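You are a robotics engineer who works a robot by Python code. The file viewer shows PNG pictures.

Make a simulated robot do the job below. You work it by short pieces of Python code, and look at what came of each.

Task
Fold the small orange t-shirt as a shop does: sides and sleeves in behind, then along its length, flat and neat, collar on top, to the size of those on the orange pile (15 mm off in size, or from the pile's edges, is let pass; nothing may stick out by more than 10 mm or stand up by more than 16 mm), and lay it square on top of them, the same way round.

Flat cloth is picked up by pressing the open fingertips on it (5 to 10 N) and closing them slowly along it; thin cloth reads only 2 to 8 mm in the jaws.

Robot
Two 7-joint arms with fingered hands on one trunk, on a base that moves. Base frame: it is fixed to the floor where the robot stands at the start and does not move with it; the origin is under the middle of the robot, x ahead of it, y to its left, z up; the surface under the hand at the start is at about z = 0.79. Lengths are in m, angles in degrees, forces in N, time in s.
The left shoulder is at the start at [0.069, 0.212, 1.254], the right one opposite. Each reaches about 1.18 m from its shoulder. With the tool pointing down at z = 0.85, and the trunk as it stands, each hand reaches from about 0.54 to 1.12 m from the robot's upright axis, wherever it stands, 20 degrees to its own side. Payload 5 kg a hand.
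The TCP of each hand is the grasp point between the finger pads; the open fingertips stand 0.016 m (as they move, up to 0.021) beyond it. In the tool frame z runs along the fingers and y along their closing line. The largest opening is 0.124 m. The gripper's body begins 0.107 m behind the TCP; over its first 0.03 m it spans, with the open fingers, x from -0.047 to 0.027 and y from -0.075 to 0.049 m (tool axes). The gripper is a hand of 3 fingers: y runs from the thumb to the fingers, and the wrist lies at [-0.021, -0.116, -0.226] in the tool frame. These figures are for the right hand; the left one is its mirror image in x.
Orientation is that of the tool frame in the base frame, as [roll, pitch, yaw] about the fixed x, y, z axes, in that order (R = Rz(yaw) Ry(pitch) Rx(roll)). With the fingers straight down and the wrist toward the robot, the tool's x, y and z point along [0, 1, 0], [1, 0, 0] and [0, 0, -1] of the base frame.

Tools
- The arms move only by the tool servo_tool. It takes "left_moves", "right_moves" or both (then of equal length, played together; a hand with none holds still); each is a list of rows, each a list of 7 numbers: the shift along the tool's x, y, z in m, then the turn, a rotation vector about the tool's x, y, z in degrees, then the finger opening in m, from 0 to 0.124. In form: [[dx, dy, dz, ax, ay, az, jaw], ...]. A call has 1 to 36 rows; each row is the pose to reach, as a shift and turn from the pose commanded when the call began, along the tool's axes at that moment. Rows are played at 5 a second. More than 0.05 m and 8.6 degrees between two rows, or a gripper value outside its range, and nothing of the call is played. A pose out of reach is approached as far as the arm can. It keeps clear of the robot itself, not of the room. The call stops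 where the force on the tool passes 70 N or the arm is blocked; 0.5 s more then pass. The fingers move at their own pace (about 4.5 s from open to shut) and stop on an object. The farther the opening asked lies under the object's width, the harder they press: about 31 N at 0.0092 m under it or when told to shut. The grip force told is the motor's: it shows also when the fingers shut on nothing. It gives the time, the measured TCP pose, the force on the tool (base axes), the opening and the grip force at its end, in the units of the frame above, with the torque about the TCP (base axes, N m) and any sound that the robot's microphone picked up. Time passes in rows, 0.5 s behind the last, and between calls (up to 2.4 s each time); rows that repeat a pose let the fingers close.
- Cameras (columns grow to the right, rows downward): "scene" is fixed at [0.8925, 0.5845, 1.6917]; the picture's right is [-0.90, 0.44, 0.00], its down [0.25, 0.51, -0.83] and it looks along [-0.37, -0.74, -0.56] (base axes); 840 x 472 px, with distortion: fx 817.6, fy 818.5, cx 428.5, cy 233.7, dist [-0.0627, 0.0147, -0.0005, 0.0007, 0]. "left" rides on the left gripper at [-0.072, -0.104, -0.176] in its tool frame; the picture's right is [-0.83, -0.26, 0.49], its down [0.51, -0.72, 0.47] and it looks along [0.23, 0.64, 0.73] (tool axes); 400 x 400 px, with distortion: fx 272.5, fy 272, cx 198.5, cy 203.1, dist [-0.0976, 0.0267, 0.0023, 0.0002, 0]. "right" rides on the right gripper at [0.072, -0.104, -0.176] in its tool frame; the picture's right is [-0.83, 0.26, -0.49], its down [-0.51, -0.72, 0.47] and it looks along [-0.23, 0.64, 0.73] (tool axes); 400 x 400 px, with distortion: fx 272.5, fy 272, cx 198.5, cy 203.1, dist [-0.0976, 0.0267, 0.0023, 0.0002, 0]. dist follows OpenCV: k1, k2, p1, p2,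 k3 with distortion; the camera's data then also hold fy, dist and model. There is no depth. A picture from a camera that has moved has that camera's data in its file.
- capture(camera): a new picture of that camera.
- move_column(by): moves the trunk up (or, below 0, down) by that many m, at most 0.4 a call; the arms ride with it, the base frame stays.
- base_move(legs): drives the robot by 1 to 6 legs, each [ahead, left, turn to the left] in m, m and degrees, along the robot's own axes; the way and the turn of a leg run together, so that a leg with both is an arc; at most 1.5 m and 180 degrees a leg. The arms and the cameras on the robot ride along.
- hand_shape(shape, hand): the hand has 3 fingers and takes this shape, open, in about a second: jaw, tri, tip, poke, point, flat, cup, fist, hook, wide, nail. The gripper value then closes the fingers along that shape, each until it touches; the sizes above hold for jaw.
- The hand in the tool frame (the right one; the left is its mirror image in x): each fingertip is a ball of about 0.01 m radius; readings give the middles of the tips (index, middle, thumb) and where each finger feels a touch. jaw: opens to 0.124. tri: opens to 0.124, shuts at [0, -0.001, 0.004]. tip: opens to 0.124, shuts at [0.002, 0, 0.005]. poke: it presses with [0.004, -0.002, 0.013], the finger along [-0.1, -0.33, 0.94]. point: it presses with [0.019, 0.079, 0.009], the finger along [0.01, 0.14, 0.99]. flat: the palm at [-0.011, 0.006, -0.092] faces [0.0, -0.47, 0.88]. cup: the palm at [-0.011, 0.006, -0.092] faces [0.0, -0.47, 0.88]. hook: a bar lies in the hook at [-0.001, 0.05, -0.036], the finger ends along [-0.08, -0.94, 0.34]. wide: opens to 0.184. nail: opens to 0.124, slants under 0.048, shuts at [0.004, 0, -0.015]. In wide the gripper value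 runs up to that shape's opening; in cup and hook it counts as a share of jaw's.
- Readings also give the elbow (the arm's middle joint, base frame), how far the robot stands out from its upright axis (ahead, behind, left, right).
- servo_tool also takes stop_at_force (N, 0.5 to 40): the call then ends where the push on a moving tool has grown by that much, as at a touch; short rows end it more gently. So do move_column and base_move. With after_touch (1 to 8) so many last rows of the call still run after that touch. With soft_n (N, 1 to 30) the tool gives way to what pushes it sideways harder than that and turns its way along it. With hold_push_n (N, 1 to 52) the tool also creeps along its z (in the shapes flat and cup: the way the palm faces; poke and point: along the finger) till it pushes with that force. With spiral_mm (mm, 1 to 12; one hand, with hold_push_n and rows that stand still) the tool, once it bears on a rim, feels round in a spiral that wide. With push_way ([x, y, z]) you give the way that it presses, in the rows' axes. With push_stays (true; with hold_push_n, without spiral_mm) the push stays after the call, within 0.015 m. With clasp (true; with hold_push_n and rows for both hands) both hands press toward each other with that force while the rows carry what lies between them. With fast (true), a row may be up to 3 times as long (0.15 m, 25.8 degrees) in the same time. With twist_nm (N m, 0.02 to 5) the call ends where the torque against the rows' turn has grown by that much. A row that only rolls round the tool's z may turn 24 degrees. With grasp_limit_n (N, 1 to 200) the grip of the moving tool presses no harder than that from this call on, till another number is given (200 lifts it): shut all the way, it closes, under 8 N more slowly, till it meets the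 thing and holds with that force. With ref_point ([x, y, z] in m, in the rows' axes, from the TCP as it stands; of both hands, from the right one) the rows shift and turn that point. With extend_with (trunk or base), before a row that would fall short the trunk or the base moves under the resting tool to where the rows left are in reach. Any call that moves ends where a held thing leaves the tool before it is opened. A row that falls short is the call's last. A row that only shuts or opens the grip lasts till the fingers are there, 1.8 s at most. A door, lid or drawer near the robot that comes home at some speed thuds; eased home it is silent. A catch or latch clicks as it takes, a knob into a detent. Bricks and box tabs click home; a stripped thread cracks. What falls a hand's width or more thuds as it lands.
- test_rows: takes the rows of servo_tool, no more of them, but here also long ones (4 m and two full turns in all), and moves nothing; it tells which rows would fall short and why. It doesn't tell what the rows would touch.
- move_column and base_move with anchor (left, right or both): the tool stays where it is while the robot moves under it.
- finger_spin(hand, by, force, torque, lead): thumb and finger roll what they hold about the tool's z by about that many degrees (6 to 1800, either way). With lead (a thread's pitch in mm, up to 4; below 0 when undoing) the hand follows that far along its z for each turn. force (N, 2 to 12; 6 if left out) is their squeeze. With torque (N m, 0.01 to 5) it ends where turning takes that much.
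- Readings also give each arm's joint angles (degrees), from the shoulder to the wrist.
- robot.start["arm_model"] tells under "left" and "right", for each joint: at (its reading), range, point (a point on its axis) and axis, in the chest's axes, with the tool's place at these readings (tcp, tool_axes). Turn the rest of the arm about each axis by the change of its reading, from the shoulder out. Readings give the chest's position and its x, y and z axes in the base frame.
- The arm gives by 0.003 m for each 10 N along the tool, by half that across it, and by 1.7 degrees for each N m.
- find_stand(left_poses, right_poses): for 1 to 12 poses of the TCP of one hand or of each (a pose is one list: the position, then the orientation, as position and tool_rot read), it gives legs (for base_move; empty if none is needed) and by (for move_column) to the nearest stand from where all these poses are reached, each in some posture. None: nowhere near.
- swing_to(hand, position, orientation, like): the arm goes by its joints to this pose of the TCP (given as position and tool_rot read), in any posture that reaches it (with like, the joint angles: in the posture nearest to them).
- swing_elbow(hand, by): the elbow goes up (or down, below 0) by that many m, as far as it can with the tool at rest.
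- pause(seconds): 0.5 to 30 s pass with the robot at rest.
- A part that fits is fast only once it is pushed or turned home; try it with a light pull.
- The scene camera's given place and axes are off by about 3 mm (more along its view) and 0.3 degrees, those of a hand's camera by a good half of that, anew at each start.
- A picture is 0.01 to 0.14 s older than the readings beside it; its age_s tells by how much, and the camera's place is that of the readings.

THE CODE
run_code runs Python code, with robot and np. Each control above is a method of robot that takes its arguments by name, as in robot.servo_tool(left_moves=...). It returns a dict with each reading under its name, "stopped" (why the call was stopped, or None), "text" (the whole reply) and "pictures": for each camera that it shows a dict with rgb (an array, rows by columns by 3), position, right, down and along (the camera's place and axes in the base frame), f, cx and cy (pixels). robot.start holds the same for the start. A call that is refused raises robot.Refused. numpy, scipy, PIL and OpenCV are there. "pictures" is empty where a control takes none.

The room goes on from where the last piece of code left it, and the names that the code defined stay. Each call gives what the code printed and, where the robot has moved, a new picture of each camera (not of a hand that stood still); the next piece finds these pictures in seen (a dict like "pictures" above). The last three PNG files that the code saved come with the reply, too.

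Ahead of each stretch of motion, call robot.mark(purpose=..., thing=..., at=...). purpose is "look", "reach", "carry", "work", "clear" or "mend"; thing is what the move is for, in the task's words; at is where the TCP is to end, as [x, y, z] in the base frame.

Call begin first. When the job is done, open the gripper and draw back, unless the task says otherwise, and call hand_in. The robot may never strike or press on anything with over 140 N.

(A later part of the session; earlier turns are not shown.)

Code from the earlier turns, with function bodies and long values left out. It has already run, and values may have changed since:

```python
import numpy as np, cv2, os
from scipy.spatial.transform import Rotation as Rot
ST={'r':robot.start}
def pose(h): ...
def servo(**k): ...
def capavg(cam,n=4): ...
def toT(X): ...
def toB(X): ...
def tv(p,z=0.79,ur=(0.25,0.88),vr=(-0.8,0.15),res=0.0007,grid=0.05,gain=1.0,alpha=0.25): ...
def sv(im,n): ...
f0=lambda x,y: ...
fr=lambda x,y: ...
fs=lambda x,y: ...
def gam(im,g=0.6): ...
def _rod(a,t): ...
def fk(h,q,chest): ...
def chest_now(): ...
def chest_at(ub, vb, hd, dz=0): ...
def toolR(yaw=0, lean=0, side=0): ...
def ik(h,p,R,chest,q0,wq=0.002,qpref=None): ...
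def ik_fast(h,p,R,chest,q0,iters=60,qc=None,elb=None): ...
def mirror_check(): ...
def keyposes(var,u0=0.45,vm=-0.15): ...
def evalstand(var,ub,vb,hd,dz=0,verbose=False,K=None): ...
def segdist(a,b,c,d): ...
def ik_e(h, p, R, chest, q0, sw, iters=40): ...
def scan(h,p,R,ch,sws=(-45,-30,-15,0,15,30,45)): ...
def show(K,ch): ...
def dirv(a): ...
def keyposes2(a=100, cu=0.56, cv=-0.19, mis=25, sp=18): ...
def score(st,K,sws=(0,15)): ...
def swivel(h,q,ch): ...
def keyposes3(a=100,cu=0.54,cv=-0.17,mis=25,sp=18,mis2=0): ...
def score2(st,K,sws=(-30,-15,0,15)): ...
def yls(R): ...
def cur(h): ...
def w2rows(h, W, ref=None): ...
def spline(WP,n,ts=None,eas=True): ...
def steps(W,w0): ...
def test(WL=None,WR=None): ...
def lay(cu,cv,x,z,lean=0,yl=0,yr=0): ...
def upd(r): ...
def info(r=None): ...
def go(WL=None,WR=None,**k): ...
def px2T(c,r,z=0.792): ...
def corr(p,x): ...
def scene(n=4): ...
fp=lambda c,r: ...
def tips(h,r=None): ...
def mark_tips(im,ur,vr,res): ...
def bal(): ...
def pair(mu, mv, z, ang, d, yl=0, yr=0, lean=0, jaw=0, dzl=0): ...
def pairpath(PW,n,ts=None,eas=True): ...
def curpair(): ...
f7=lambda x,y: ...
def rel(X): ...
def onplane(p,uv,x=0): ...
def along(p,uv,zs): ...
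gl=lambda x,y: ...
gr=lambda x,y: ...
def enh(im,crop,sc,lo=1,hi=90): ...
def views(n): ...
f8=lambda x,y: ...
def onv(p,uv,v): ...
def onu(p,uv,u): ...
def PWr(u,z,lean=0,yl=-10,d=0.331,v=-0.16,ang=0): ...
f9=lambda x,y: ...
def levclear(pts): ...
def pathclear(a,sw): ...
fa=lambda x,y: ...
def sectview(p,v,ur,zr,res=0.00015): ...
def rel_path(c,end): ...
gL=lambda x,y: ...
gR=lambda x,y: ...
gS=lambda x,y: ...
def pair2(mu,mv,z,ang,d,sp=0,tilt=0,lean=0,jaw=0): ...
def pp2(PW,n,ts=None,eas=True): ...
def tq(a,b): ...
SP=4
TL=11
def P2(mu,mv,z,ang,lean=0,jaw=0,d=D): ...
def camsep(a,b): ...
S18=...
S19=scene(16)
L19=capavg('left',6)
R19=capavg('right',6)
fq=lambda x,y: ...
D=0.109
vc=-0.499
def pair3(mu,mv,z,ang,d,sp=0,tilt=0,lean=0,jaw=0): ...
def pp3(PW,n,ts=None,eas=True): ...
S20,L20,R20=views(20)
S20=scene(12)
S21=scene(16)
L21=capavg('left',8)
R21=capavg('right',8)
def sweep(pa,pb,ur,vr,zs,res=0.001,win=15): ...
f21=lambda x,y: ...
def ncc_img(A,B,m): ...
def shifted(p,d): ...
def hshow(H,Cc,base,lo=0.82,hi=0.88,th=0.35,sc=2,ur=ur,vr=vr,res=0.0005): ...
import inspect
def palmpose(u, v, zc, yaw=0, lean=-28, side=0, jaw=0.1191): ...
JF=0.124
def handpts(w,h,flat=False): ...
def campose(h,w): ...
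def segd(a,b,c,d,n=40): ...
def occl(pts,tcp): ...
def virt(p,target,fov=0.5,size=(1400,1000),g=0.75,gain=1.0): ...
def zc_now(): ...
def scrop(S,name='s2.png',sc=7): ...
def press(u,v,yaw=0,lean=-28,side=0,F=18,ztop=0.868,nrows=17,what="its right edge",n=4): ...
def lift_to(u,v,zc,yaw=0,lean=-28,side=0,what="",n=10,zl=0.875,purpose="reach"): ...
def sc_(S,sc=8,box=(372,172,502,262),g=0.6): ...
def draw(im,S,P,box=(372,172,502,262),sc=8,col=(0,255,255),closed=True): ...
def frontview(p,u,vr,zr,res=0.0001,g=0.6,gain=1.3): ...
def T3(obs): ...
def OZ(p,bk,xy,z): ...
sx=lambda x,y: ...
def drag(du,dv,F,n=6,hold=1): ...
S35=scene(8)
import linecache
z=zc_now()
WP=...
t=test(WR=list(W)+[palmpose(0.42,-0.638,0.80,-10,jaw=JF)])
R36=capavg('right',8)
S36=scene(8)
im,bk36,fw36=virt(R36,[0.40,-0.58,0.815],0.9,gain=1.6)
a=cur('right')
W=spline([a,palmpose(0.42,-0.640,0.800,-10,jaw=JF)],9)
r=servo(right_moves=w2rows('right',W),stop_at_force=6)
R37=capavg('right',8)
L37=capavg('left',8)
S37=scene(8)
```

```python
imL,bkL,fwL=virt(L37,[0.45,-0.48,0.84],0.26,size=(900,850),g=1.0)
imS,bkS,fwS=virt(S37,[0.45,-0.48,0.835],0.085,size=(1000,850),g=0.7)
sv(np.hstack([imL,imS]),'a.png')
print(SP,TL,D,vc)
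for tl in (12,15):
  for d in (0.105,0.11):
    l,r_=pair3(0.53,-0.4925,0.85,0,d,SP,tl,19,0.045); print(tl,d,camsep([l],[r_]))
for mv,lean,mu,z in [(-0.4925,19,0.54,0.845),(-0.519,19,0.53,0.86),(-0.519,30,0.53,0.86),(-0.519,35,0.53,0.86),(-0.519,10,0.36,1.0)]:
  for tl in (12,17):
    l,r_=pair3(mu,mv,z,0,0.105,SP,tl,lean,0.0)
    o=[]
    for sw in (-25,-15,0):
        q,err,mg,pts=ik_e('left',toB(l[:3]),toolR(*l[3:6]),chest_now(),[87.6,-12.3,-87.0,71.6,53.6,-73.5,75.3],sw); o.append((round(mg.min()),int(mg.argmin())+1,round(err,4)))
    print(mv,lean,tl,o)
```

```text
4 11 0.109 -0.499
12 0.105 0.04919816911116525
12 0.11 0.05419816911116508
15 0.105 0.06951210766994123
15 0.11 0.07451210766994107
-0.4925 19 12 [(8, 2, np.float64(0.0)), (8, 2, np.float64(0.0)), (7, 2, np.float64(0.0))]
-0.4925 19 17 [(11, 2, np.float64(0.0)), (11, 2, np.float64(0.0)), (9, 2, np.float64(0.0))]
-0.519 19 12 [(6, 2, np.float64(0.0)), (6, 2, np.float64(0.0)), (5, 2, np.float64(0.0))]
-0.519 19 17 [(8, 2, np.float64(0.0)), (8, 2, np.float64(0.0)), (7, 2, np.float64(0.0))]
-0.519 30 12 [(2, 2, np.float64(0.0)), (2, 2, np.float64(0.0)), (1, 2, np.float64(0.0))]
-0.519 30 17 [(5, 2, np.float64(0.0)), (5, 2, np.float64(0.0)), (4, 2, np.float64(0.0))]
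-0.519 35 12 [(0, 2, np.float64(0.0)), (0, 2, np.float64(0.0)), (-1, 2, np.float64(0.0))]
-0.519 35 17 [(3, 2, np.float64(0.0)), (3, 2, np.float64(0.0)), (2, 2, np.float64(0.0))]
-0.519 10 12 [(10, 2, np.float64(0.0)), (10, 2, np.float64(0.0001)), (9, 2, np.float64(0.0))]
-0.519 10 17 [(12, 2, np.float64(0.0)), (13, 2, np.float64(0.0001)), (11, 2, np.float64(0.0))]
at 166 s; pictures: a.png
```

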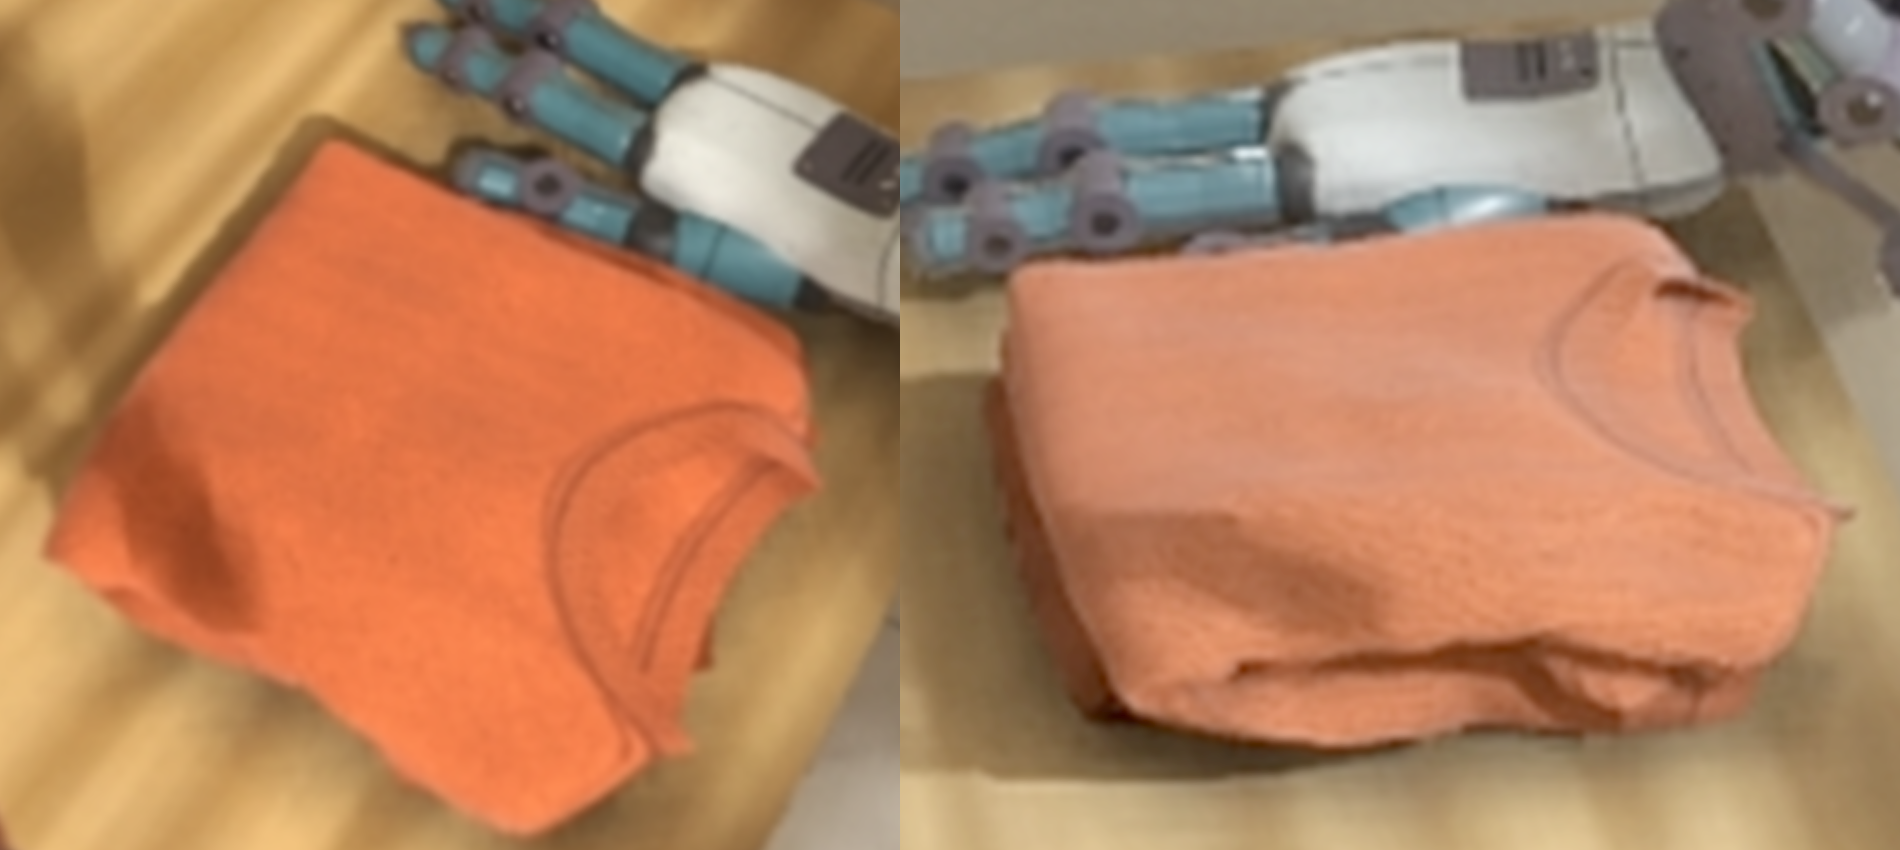

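```python
print('far right',T3([(L37,bkL,(328,141)),(S37,bkS,(112,272))]))
print('far left',T3([(L37,bkL,(45,557)),(S37,bkS,(222,700))]))
print('L shoulder',T3([(L37,bkL,(522,836)),(S37,bkS,(865,665))]))
print('L tip',T3([(L37,bkL,(693,752)),(S37,bkS,(955,514))]))
print('R tip',T3([(L37,bkL,(824,486)),(S37,bkS,(853,310))]))
SP=4; TL=13
hl,hr=pair3(0.545,-0.490,0.935,0,0.125,SP,TL,15,0.05)
a=cur('right'); a[6]=JF; hr[6]=JF
WP=[a,palmpose(0.42,-0.655,0.812,-10,jaw=JF),palmpose(0.43,-0.660,0.89,-8,-25,1,jaw=JF),np.r_[0.51,-0.60,0.90,-1,-5,7,JF],hr]
WRr=spline(WP,22,[0,0.5,1.6,2.9,4.2])
l0=cur('left'); WLl=spline([l0,np.r_[0.44,-0.31,1.045,-16,20,-14,0.07],hl],22,[0,2.0,4.2])
print(steps(WLl,l0),steps(WRr,a),camsep(WLl,WRr),pathclear(WLl,-15),tq(WLl,WRr))
for wl,wr in zip(WLl,WRr):
    P=handpts(wr,'right',True); print(np.round(wr[:6],3),'cam',P[0].round(3),'thumb',P[6].round(3),'tip',P[5].round(3),'d %.3f'%np.linalg.norm(handpts(wl,'left')[:,None]-P[None],axis=2).min())
q=ST['r']['right_joint angles']; print(q, swivel('right',q,chest_now()))
for w in WRr[2::3]:
    q,err,mg,pts=ik_e('right',toB(w[:3]),toolR(*w[3:6]),chest_now(),q,-10); print(np.round(q),np.round(err,4),mg.min().round())
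```

```text
far right (array([ 0.543 , -0.5526,  0.8497]), array([0.3, 0.2]))
far left (array([ 0.5396, -0.3806,  0.8271]), array([0.6, 0.7]))
L shoulder (array([ 0.3701, -0.385 ,  0.8111]), array([1.5, 1.6]))
L tip (array([ 0.3364, -0.4284,  0.8253]), array([1., 1.]))
R tip (array([ 0.3397, -0.5293,  0.8271]), array([0.5, 0.5]))
(np.float64(0.0196), np.float64(1.5)) (np.float64(0.0222), np.float64(5.0)) 0.07595063898372797 ([122, 115, 115, 130, 155], 14) ['every row is in reach']
[  0.459  -0.64    0.732 -10.094 -28.188   0.   ] cam [ 0.299 -0.539  0.838] thumb [ 0.5   -0.591  0.815] tip [ 0.559 -0.674  0.812] d 0.387
[  0.459  -0.645   0.735 -10.073 -28.144   0.   ] cam [ 0.3   -0.544  0.841] thumb [ 0.501 -0.596  0.817] tip [ 0.559 -0.679  0.815] d 0.385
[  0.459  -0.65    0.739 -10.033 -28.066   0.   ] cam [ 0.3   -0.548  0.846] thumb [ 0.501 -0.6    0.822] tip [ 0.559 -0.683  0.819] d 0.381
[ 4.590e-01 -6.510e-01  7.450e-01 -9.971e+00 -2.795e+01  5.000e-03] cam [ 0.3   -0.55   0.852] thumb [ 0.501 -0.602  0.827] tip [ 0.559 -0.684  0.825] d 0.374
[  0.46   -0.651   0.755  -9.802 -27.704   0.068] cam [ 0.301 -0.551  0.863] thumb [ 0.502 -0.602  0.837] tip [ 0.56  -0.685  0.834] d 0.363
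[  0.461  -0.652   0.769  -9.499 -27.284   0.208] cam [ 0.302 -0.553  0.878] thumb [ 0.503 -0.603  0.851] tip [ 0.562 -0.685  0.848] d 0.350
[  0.462  -0.652   0.786  -9.071 -26.674   0.424] cam [ 0.303 -0.555  0.897] thumb [ 0.505 -0.603  0.868] tip [ 0.564 -0.685  0.863] d 0.336
[  0.464  -0.652   0.804  -8.537 -25.872   0.706] cam [ 0.305 -0.558  0.918] thumb [ 0.507 -0.603  0.886] tip [ 0.567 -0.684  0.88 ] d 0.323
[  0.466  -0.652   0.821  -7.927 -24.871   1.042] cam [ 0.308 -0.561  0.938] thumb [ 0.51  -0.603  0.902] tip [ 0.571 -0.683  0.894] d 0.312
[  0.471  -0.649   0.837  -7.007 -22.782   1.671] cam [ 0.315 -0.562  0.961] thumb [ 0.516 -0.6    0.917] tip [ 0.579 -0.678  0.906] d 0.297
[  0.478  -0.64    0.854  -5.722 -19.358   2.671] cam [ 0.328 -0.561  0.988] thumb [ 0.527 -0.591  0.933] tip [ 0.592 -0.668  0.916] d 0.274
[  0.488  -0.628   0.87   -4.248 -15.134   3.908] cam [ 0.345 -0.557  1.017] thumb [ 0.541 -0.58   0.946] tip [ 0.606 -0.654  0.923] d 0.251
[  0.498  -0.615   0.884  -2.769 -10.674   5.235] cam [ 0.365 -0.553  1.044] thumb [ 0.555 -0.568  0.958] tip [ 0.621 -0.639  0.928] d 0.230
[ 0.507 -0.604  0.896 -1.46  -6.526  6.512] cam [ 0.384 -0.549  1.066] thumb [ 0.568 -0.557  0.967] tip [ 0.633 -0.625  0.93 ] d 0.206
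[ 0.514 -0.595  0.905 -0.417 -3.013  7.652] cam [ 0.401 -0.546  1.083] thumb [ 0.578 -0.548  0.972] tip [ 0.642 -0.614  0.931] d 0.185
[ 0.52  -0.587  0.912  0.52   0.284  8.76 ] cam [ 0.417 -0.544  1.098] thumb [ 0.587 -0.54   0.977] tip [ 0.65  -0.604  0.93 ] d 0.167
[ 0.526 -0.579  0.919  1.368  3.398  9.836] cam [ 0.432 -0.541  1.111] thumb [ 0.596 -0.533  0.981] tip [ 0.656 -0.595  0.93 ] d 0.150
[ 0.531 -0.573  0.924  2.12   6.294 10.862] cam [ 0.447 -0.538  1.121] thumb [ 0.603 -0.526  0.983] tip [ 0.662 -0.587  0.928] d 0.136
[ 0.535 -0.566  0.929  2.774  8.934 11.818] cam [ 0.46  -0.536  1.13 ] thumb [ 0.61  -0.52   0.985] tip [ 0.667 -0.58   0.926] d 0.116
[ 0.539 -0.561  0.932  3.328 11.283 12.685] cam [ 0.472 -0.533  1.136] thumb [ 0.616 -0.515  0.985] tip [ 0.67  -0.573  0.923] d 0.100
[ 0.542 -0.556  0.934  3.783 13.304 13.442] cam [ 0.483 -0.531  1.141] thumb [ 0.621 -0.51   0.985] tip [ 0.673 -0.568  0.921] d 0.088
[ 0.545 -0.552  0.935  4.141 14.963 14.071] cam [ 0.491 -0.529  1.144] thumb [ 0.625 -0.507  0.984] tip [ 0.675 -0.563  0.918] d 0.079
[-22.1, 38.8, 15.5, 103.5, -20.4, -19.0, 69.2] -15.285419863787999
[-24.  43.  15. 103. -24. -20.  77.] 0.0 41.0
[-26.  44.  18. 107. -14. -21.  68.] 0.0 37.0
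[-29.  47.  25. 111.   6. -23.  53.] 0.0 33.0
[-29.  54.  29. 114.  36. -34.  34.] 0.0 30.0
[-21.  63.  27. 111.  56. -47.  26.] 0.0 33.0
[-10.  69.  19. 107.  68. -56.  24.] 0.0001 37.0
[  3.  72.   7. 102.  75. -62.  23.] 0.0 42.0
at 166 s; pictures: scene
```

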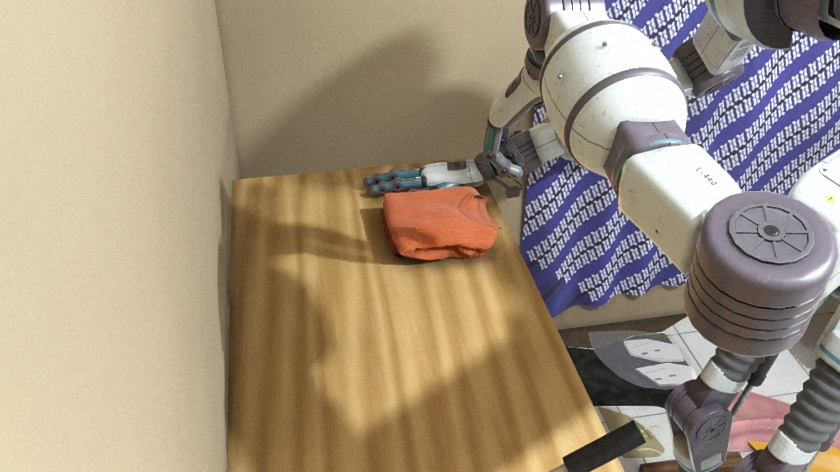

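```python
hl,hr=pair3(0.545,-0.486,0.935,0,0.138,SP,TL,15,0.055)
a=cur('right'); a[6]=JF; hr[6]=JF
WP=[a,palmpose(0.42,-0.655,0.812,-10,jaw=JF),palmpose(0.43,-0.660,0.89,-8,-25,1,jaw=JF),np.r_[0.51,-0.60,0.90,-1,-5,7,JF],hr]
WRr=spline(WP,22,[0,0.5,1.6,2.9,4.2])
l0=cur('left'); WLl=spline([l0,np.r_[0.44,-0.31,1.045,-16,20,-14,0.07],hl],22,[0,2.0,4.2])
t=tq(WLl,WRr); print(t,camsep(WLl,WRr))
if 'every row' in t[0]:
    robot.mark(purpose="mend", thing="orange t-shirt: reach for its fold, to lay it square again", at=toB([0.535,-0.535,0.85]).tolist())
    go(WLl,WRr)
    if not ST['r']['stopped']:
        upd(robot.hand_shape(shape='jaw',hand='right')); info()
S38,L38,R38=views(19); R38=capavg('right',8); L38=capavg('left',8)
kw=dict(z=0.842,ur=(0.38,0.60),vr=(-0.62,-0.35),res=0.00032,grid=0.02,alpha=0.15)
sv(np.hstack([tv(L38,**kw),tv(R38,gain=1.3,**kw)]),'b.png')
```

```text
['every row is in reach'] 0.08895063898372799
clock: 170.3
left_force: [0.4, -0.9, -0.4]
left_ft_torque: [0.13, 0.07, -0.01]
left_opening: 0.0554
left_gripper_force: 0.1
left_fingertips: [[-0.0085, 0.038, 0.0047], [0.0149, 0.0368, 0.0044], [0.0, -0.0381, 0.0041]]
left_joint angles: [85.9, -9.7, -89.3, 74.9, 53.4, -70.3, 78.0]
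right_force: [0.3, -0.1, -0.3]
right_ft_torque: [0.05, 0.04, 0.01]
right_opening: 0.0
right_gripper_force: 0.1
right_fingertips: [[0.0168, 0.119, -0.0301], [-0.0142, 0.1306, -0.0241], [0.0524, 0.0692, -0.058]]
right_joint angles: [-49.3, 92.2, 42.1, 100.7, 90.8, -43.0, 24.5]
stops so far: 1
left pose [0.5443, -0.4177, 0.934, -4.4042, 15.0614, -13.9899, 0.0554] elbow [0.331 0.074 1.191] swivel -14
right pose [0.5462, -0.5547, 0.9344, 4.4058, 14.958, 14.0867, 0.0] elbow [ 0.109 -0.774  1.338] swivel 16
clock: 171.2
left_force: [0.4, -0.8, -0.5]
left_ft_torque: [0.11, 0.07, -0.02]
left_opening: 0.0554
left_gripper_force: 0.0
left_fingertips: [[-0.0085, 0.038, 0.0047], [0.0149, 0.0368, 0.0044], [0.0, -0.0381, 0.0041]]
left_joint angles: [85.9, -9.6, -89.3, 75.1, 53.2, -70.3, 78.1]
right_force: [-0.1, -0.2, -0.2]
right_ft_torque: [0.05, 0.01, 0.02]
right_opening: 0.1201
right_gripper_force: 0.0
right_fingertips: [[0.0093, 0.0736, 0.0035], [-0.0148, 0.0754, 0.0052], [0.0105, -0.0647, 0.0055]]
right_joint angles: [-49.3, 92.1, 42.1, 100.8, 90.6, -42.9, 24.5]
stops so far: 1
left pose [0.5442, -0.4173, 0.9345, -4.3541, 14.8674, -13.9769, 0.0554] elbow [0.331 0.074 1.191] swivel -14
right pose [0.5456, -0.5546, 0.9345, 4.3806, 14.861, 14.0802, 0.1201] elbow [ 0.109 -0.774  1.337] swivel 16
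at 171 s; pictures: scene, right, left, h.png, b.png
```

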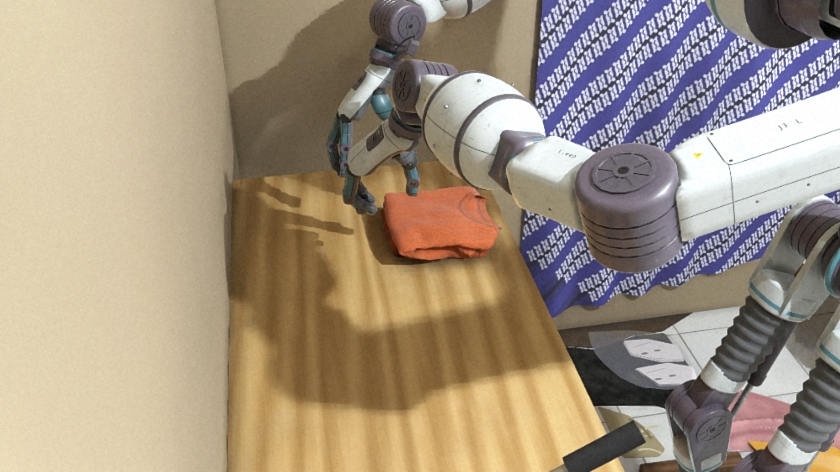

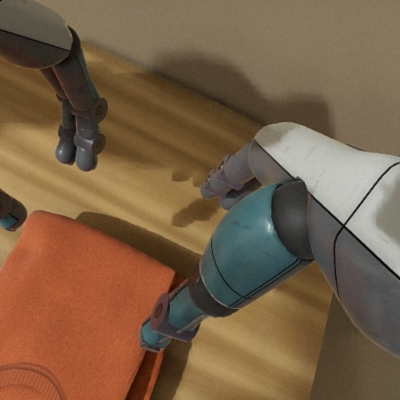

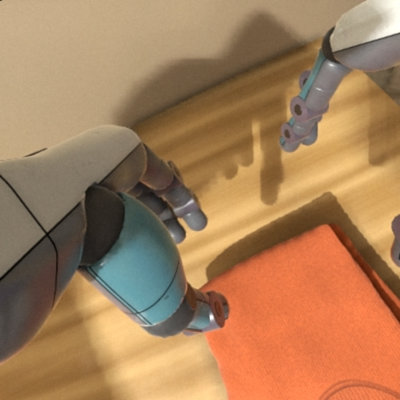

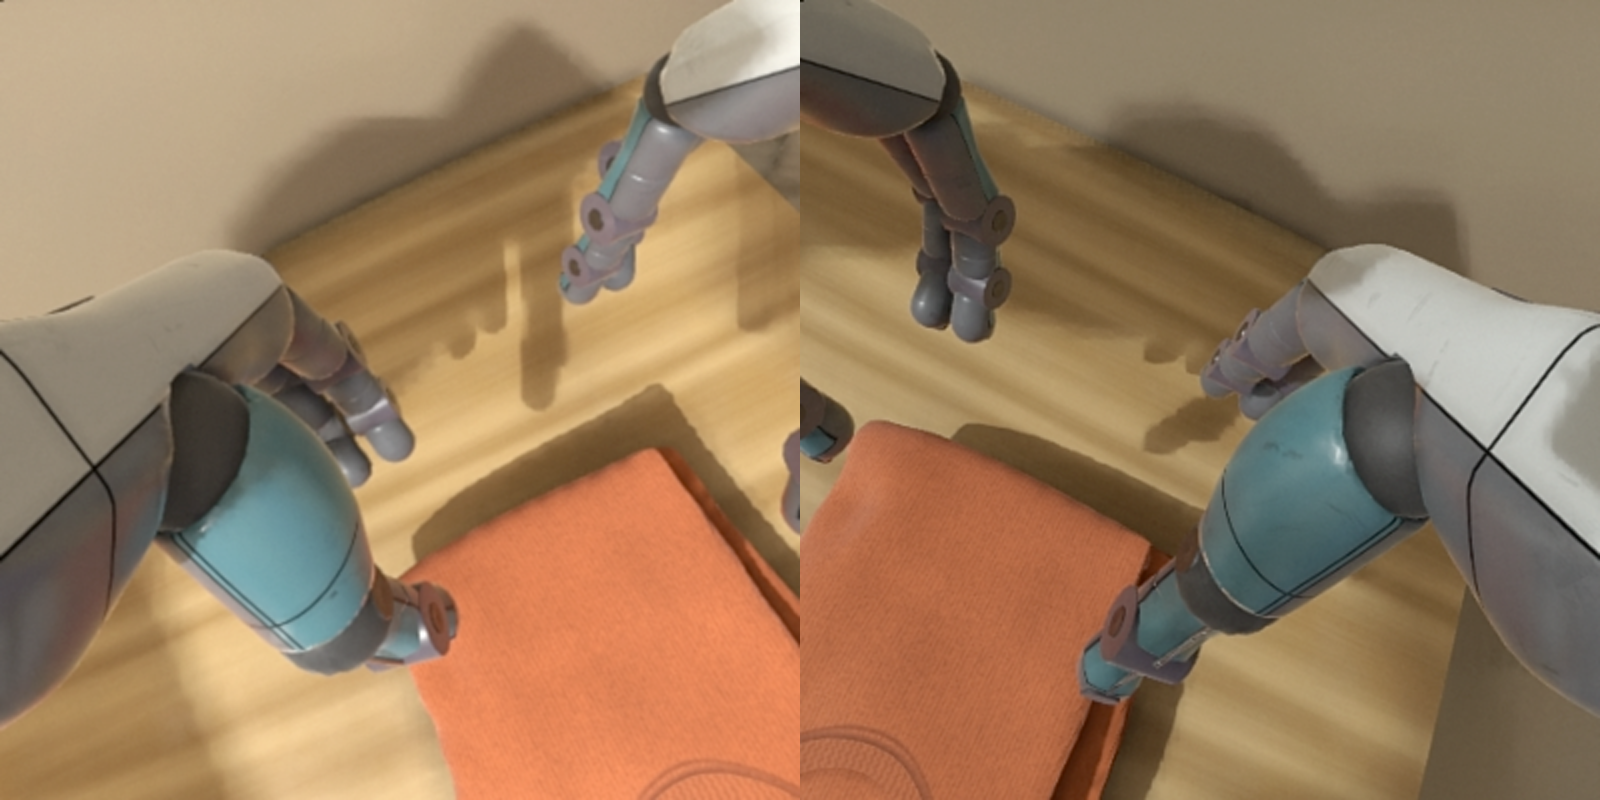

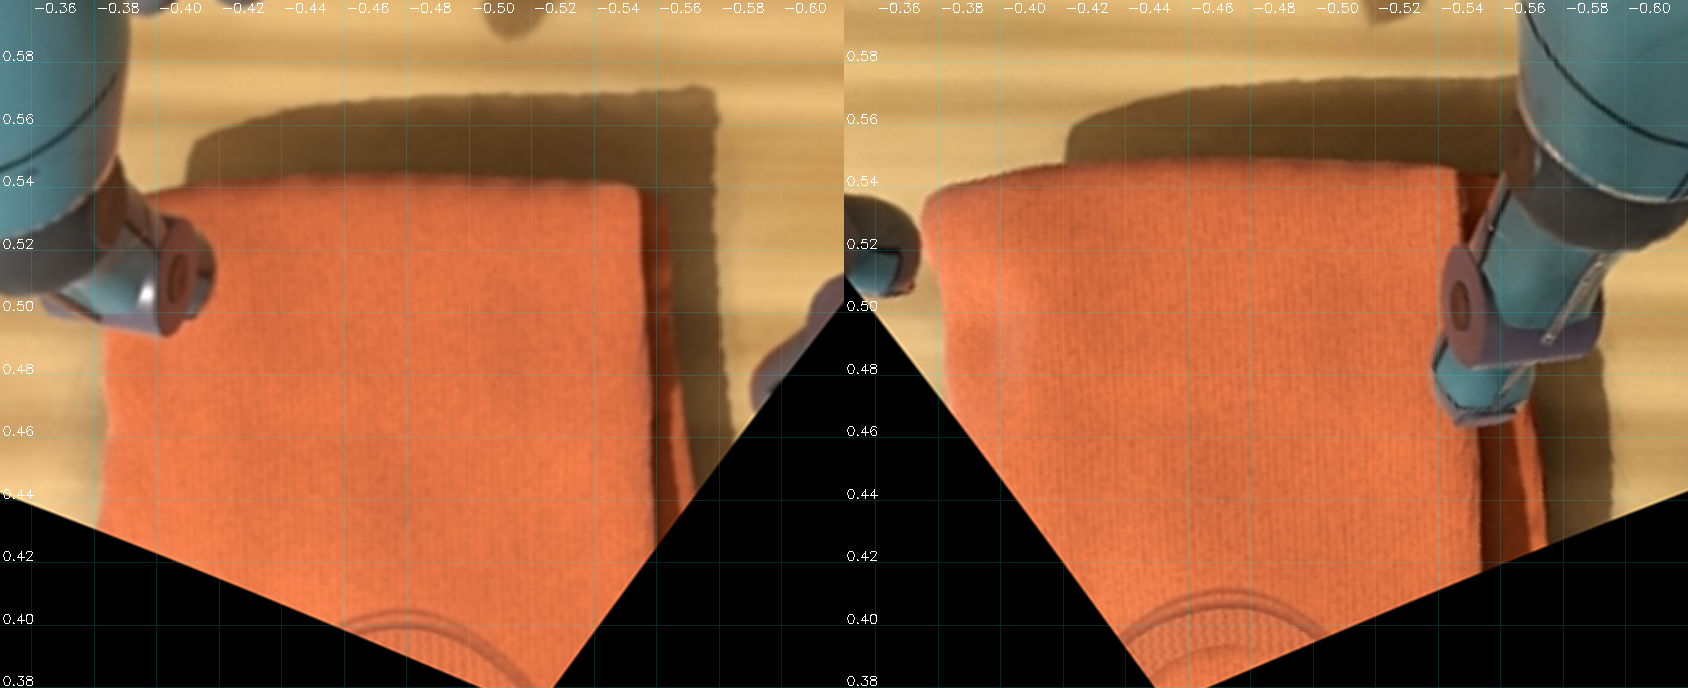

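```python
def pairo(mu,mv,z,lean,jaw,d=0.097,du=0.0025,ang=0):
    l,r_=pair3(mu,mv,z,ang,d,SP,TL,lean,jaw); l[0]-=du; r_[0]+=du; return l,r_
def ppo(PW,n,ts=None,eas=True):
    o=[pairo(*p) for p in spline(PW,n,ts,eas)]
    return np.array([x[0] for x in o]),np.array([x[1] for x in o])
cl,cr=cur('left'),cur('right')
l,r_=pairo(0.5405,-0.4795,0.851,19,0.045,d=0.100); l1,r1=pairo(0.543,-0.481,0.885,18,0.05,d=0.108)
a=spline([cl,l1,l],17,[0,2,3]); b=spline([cr,r1,r_],17,[0,2,3])
b[:,6]=np.r_[np.linspace(0.115,0.045,15),0.045,0.045]
print(steps(a,cl),steps(b,cr),camsep(a,b)); t=tq(a,b); print(t)
# test the whole way ahead too
PW=[[0.523,-0.4795,0.849,19,0],[0.49,-0.4795,0.91,19,0],[0.44,-0.4795,0.965,16,0],[0.38,-0.4795,1.0,12,0],[0.35,-0.4795,1.03,6,0],[0.35,-0.5085,1.03,6,0],[0.341,-0.5085,0.999,14,0],[0.405,-0.5085,0.98,20,0],[0.492,-0.5085,0.905,28,0],[0.526,-0.5085,0.864,30,0]]
o=[pairo(*p) for p in PW]; print(tq([l]+[x[0] for x in o],[r_]+[x[1] for x in o]), camsep([x[0] for x in o],[x[1] for x in o]))
```

```text
(np.float64(0.0064), np.float64(0.3)) (np.float64(0.0064), np.float64(0.3)) 0.0511953866363972
['every row is in reach']
['every row is in reach'] 0.04821061894383662
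at 171 s; pictures: scene
```

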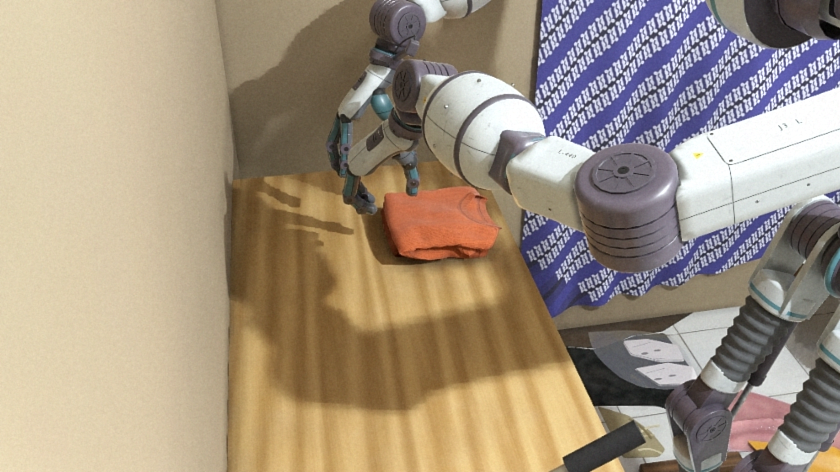

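```python
robot.mark(purpose="mend", thing="orange t-shirt: pinch its fold, to lay it square again", at=toB([r_[0],r_[1],0.843]).tolist())
r=servo(left_moves=w2rows('left',a),right_moves=w2rows('right',b)); print(r['stopped'],r['left_force'],r['right_force'],r['right_opening'])
FL0,FR0=np.array(r['left_force']),np.array(r['right_force'])
pw=[0,float(np.sin(np.radians(19))),float(np.cos(np.radians(19)))]
if not r['stopped']:
    rl=[[0,0,0,0,0,0,0.045]]*8
    r=servo(left_moves=rl,right_moves=rl,hold_push_n=3.5,push_way=pw); info(); bal()
    print(toT(tips('left')).round(4),toT(tips('right')).round(4))
S39,L39,R39=views(20); S39=scene(8)
sv(sc_(S39,9,(350,165,480,270)),'a.png')
```

```text
None [0.1, -0.8, -0.2] [0.1, -0.2, 0.0] 0.0442
clock: 177.3
left_force: [0.7, -0.7, 2.8]
left_mean force: [0.51, -0.98, 0.75]
left_ft_torque: [0.17, 0.18, -0.03]
left_opening: 0.0447
left_gripper_force: 0.1
left_fingertips: [[-0.0076, 0.0317, 0.0046], [0.015, 0.0317, 0.0053], [0.0, -0.0342, 0.0034]]
left_joint angles: [79.5, -13.1, -91.9, 65.0, 53.3, -64.9, 74.5]
right_force: [0.7, -0.5, 2.0]
right_mean force: [0.41, -0.18, 0.67]
right_ft_torque: [0.03, 0.12, 0.02]
right_opening: 0.0447
right_gripper_force: 0.0
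right_fingertips: [[0.008, 0.0327, 0.0052], [-0.0147, 0.0322, 0.0039], [0.0005, -0.0339, 0.0047]]
right_joint angles: [-52.5, 105.2, 27.8, 95.7, 99.1, -28.1, 25.9]
stops so far: 1
left pose [0.5372, -0.4327, 0.8423, -4.0471, 19.1174, -14.5167, 0.0447] elbow [0.31  0.041 1.147] swivel -17
right pose [0.5424, -0.5279, 0.8437, 4.4304, 19.328, 14.323, 0.0447] elbow [ 0.196 -0.736  1.369] swivel 35
left F tool [-1.1 -0.1 -2.7] T tool [ 0.22  0.1  -0.06] cop x,y mm [ 38. -80.]
right F tool [ 0.2  0.1 -2.2] T tool [ 0.12 -0.    0.01] cop x,y mm [ -0. -58.]
[[ 0.5657 -0.4432  0.8295]
 [ 0.5651 -0.4214  0.8235]
 [ 0.5039 -0.4312  0.8504]] [[ 0.5715 -0.5166  0.83  ]
 [ 0.5713 -0.539   0.826 ]
 [ 0.509  -0.5288  0.8507]]
at 178 s; pictures: scene, right, left, h.png, a.png
```

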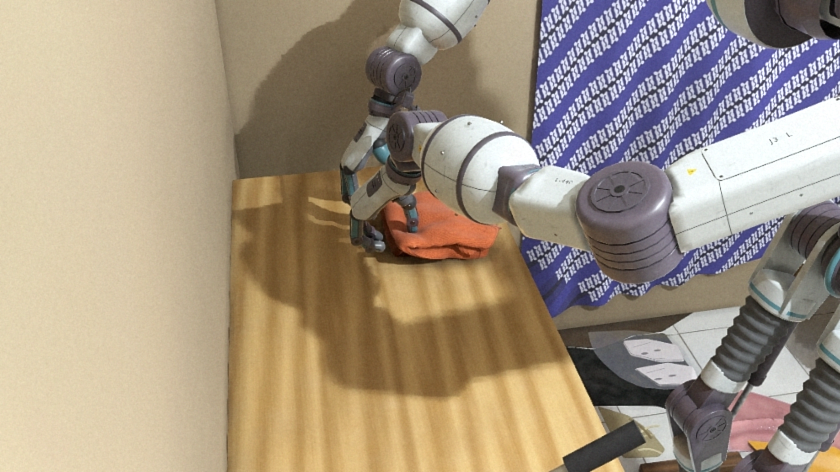

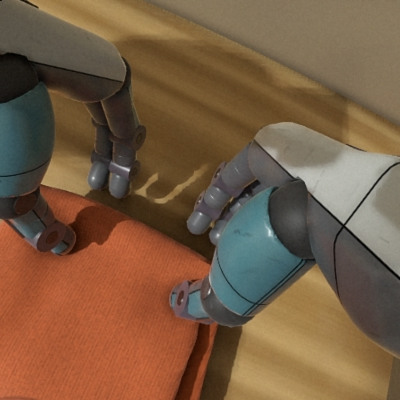

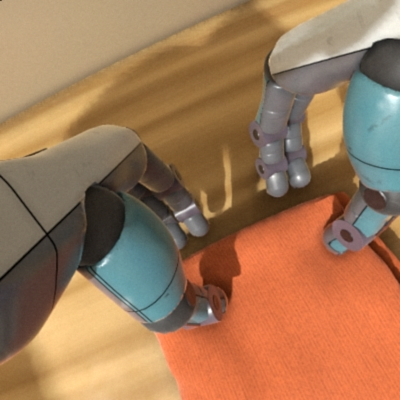

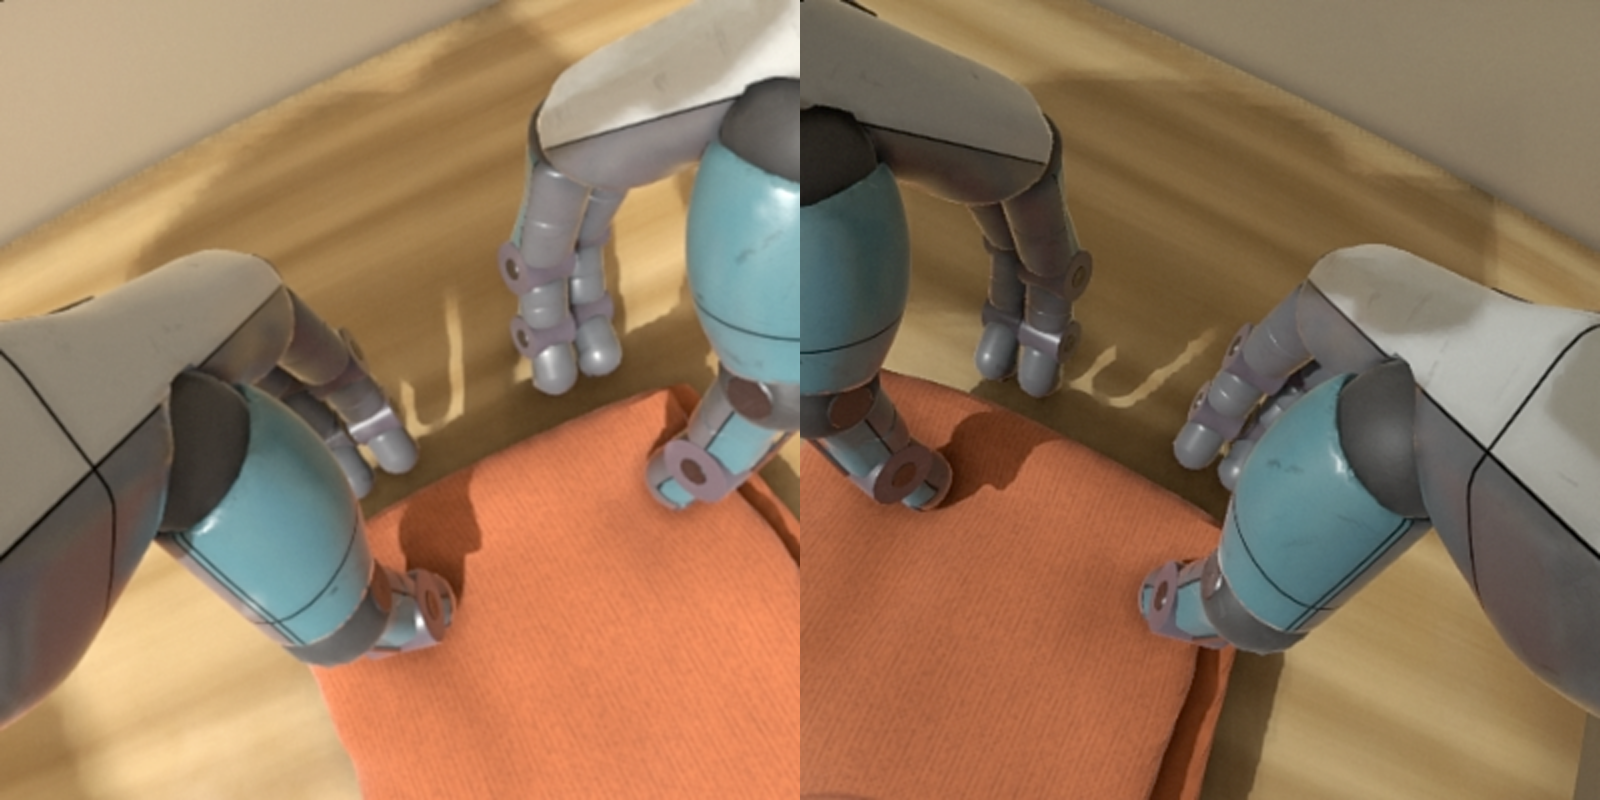

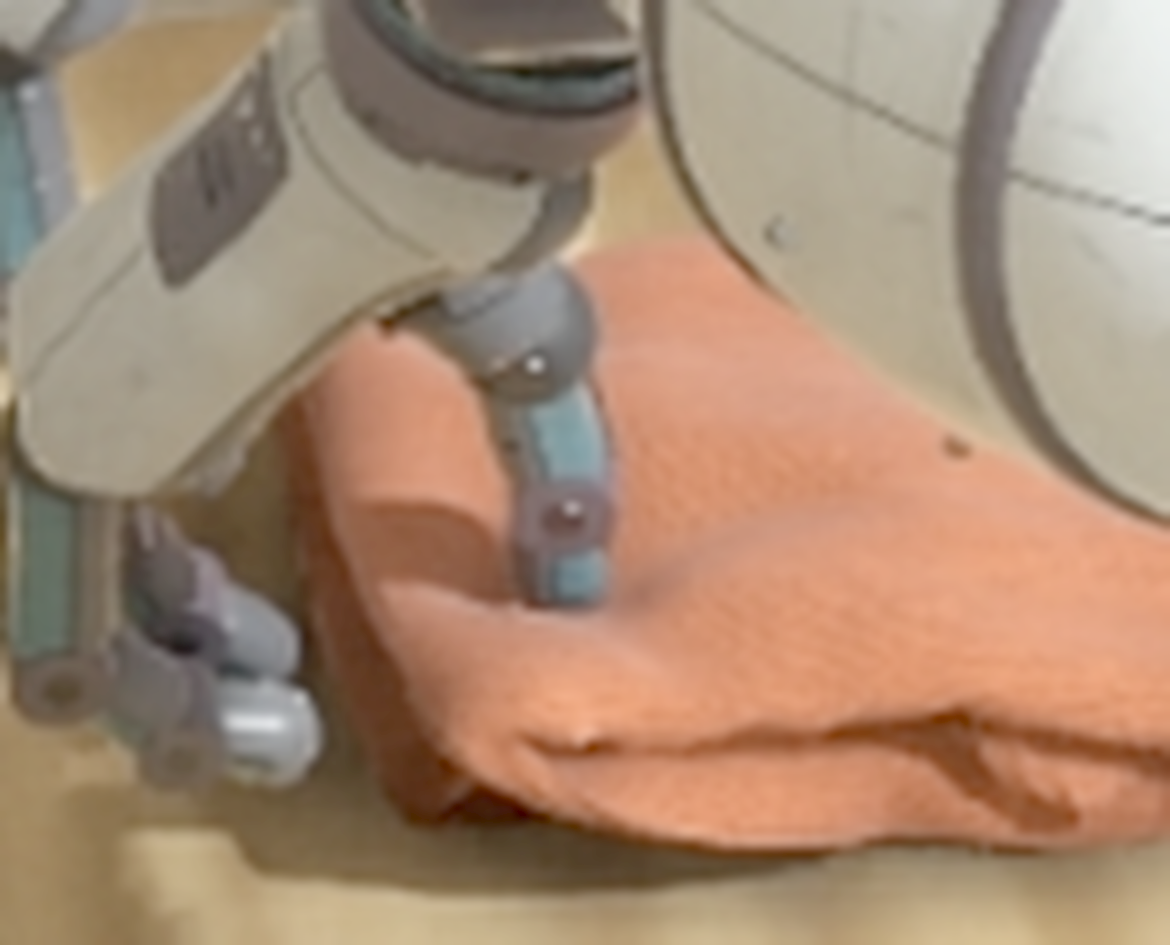

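```python
js=np.array([0.041,0.037,0.033,0.029,0.025,0.021,0.017,0.0125,0.0,0.0,0.0,0.0])
je=np.array([0.041,0.037,0.033,0.029,0.025,0.021,0.017,0.0125,0.009,0.007,0.007,0.007])
dl=np.interp(je,[0.007,0.03,0.045],[-4,-1,0]); up=np.interp(je,[0.007,0.012,0.026],[0.006,0.004,0])
Ws={}
for h in ('left','right'):
    p0,R0=pose(h); th=p0+R0.apply([0,-0.034,0.004]); W=[]
    ax=toB([0,1,0])-toB([0,0,0])
    for j,e,d_,u_ in zip(js,je,dl,up):
        R=Rot.from_rotvec(ax*np.radians(d_))*R0
        p=th+[0,0,u_]-R.apply([0,-(e/2+0.0115),0.004]); W.append(np.r_[toT(p),yls(R),j])
    Ws[h]=np.array(W)
    print(h); print(np.array([np.r_[w[:5],toT(toB(w[:3])+toolR(*w[3:6]).apply([0.015*(1 if h=='left' else -1),e/2+0.01,0.005]))] for w,e in zip(Ws[h],je)]).round(4)[::2])
t=tq(Ws['left'],Ws['right']); print(t)
assert Ws['left'][-1][4]<18
if 'every row' in t[0]:
    r=go(Ws['left'],Ws['right'],grasp_limit_n=14); bal()
    print(toT(tips('left')).round(4),toT(tips('right')).round(4))
S40,L40,R40=views(21); S40=scene(8)
sv(sc_(S40,9,(350,165,480,270)),'a.png')
```

```text
left
[[ 0.5354 -0.4325  0.8431 -4.0406 18.8514  0.5623 -0.4211  0.8251]
 [ 0.5317 -0.4323  0.8447 -4.028  18.3194  0.555  -0.4206  0.8282]
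 [ 0.5279 -0.432   0.8466 -4.0087 17.4693  0.5477 -0.4201  0.8316]
 [ 0.5242 -0.4317  0.8504 -3.9866 16.4284  0.5404 -0.4195  0.837 ]
 [ 0.5203 -0.4315  0.8545 -3.9659 15.3874  0.533  -0.419   0.8424]
 [ 0.5194 -0.4314  0.8556 -3.961  15.1271  0.5311 -0.4189  0.8438]]
right
[[ 0.5406 -0.528   0.8445  4.4232 19.0621  0.5676 -0.5393  0.8265]
 [ 0.5369 -0.5283  0.8461  4.4092 18.5303  0.5602 -0.5399  0.8296]
 [ 0.5331 -0.5286  0.848   4.3879 17.6807  0.553  -0.5404  0.833 ]
 [ 0.5294 -0.5289  0.8519  4.3633 16.6402  0.5456 -0.541   0.8384]
 [ 0.5256 -0.5292  0.8559  4.3404 15.5998  0.5382 -0.5416  0.8439]
 [ 0.5246 -0.5293  0.8571  4.3349 15.3396  0.5364 -0.5418  0.8453]]
['every row is in reach']
clock: 180.4
left_force: [0.9, -1.5, 0.7]
left_mean force: [0.3, -1.16, 0.2]
left_ft_torque: [0.13, 0.03, 0.0]
left_opening: 0.0
left_gripper_force: 11.6
left_fingertips: [[-0.009, 0.0061, 0.0064], [0.0158, 0.0159, 0.0044], [0.0005, -0.013, 0.0053]]
left_touch: [-, [0.0217, 0.0136, 0.0157], -]
left_joint angles: [80.0, -11.0, -93.0, 72.3, 48.2, -66.5, 80.3]
right_force: [1.6, -0.1, 1.0]
right_mean force: [0.75, -0.02, 0.55]
right_ft_torque: [0.05, 0.09, 0.03]
right_opening: 0.0057
right_gripper_force: 12.4
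right_fingertips: [[0.0084, 0.0093, 0.0062], [-0.0152, 0.0214, 0.0051], [-0.0007, -0.0136, 0.004]]
right_touch: [-, [-0.0211, 0.019, 0.0148], -]
right_joint angles: [-46.7, 99.2, 25.3, 101.2, 88.2, -28.3, 32.1]
stops so far: 1
left pose [0.5199, -0.4304, 0.8551, -3.9596, 15.4362, -14.2233, 0.0] elbow [0.313 0.059 1.147] swivel -16
right pose [0.5245, -0.5288, 0.8571, 4.0872, 15.4294, 14.3268, 0.0057] elbow [ 0.153 -0.758  1.359] swivel 30
left F tool [-1.3  1.1 -0.7] T tool [ 0.06  0.11 -0.05] cop x,y mm None
right F tool [ 0.6  1.3 -1.3] T tool [ 0.1   0.02 -0.01] cop x,y mm [ 17. -81.]
[[ 0.524  -0.441   0.8496]
 [ 0.534  -0.4172  0.843 ]
 [ 0.506  -0.4303  0.8535]] [[ 0.5317 -0.5186  0.8508]
 [ 0.5438 -0.5409  0.843 ]
 [ 0.5104 -0.5295  0.8568]]
at 181 s; pictures: scene, right, left, h.png, a.png
```

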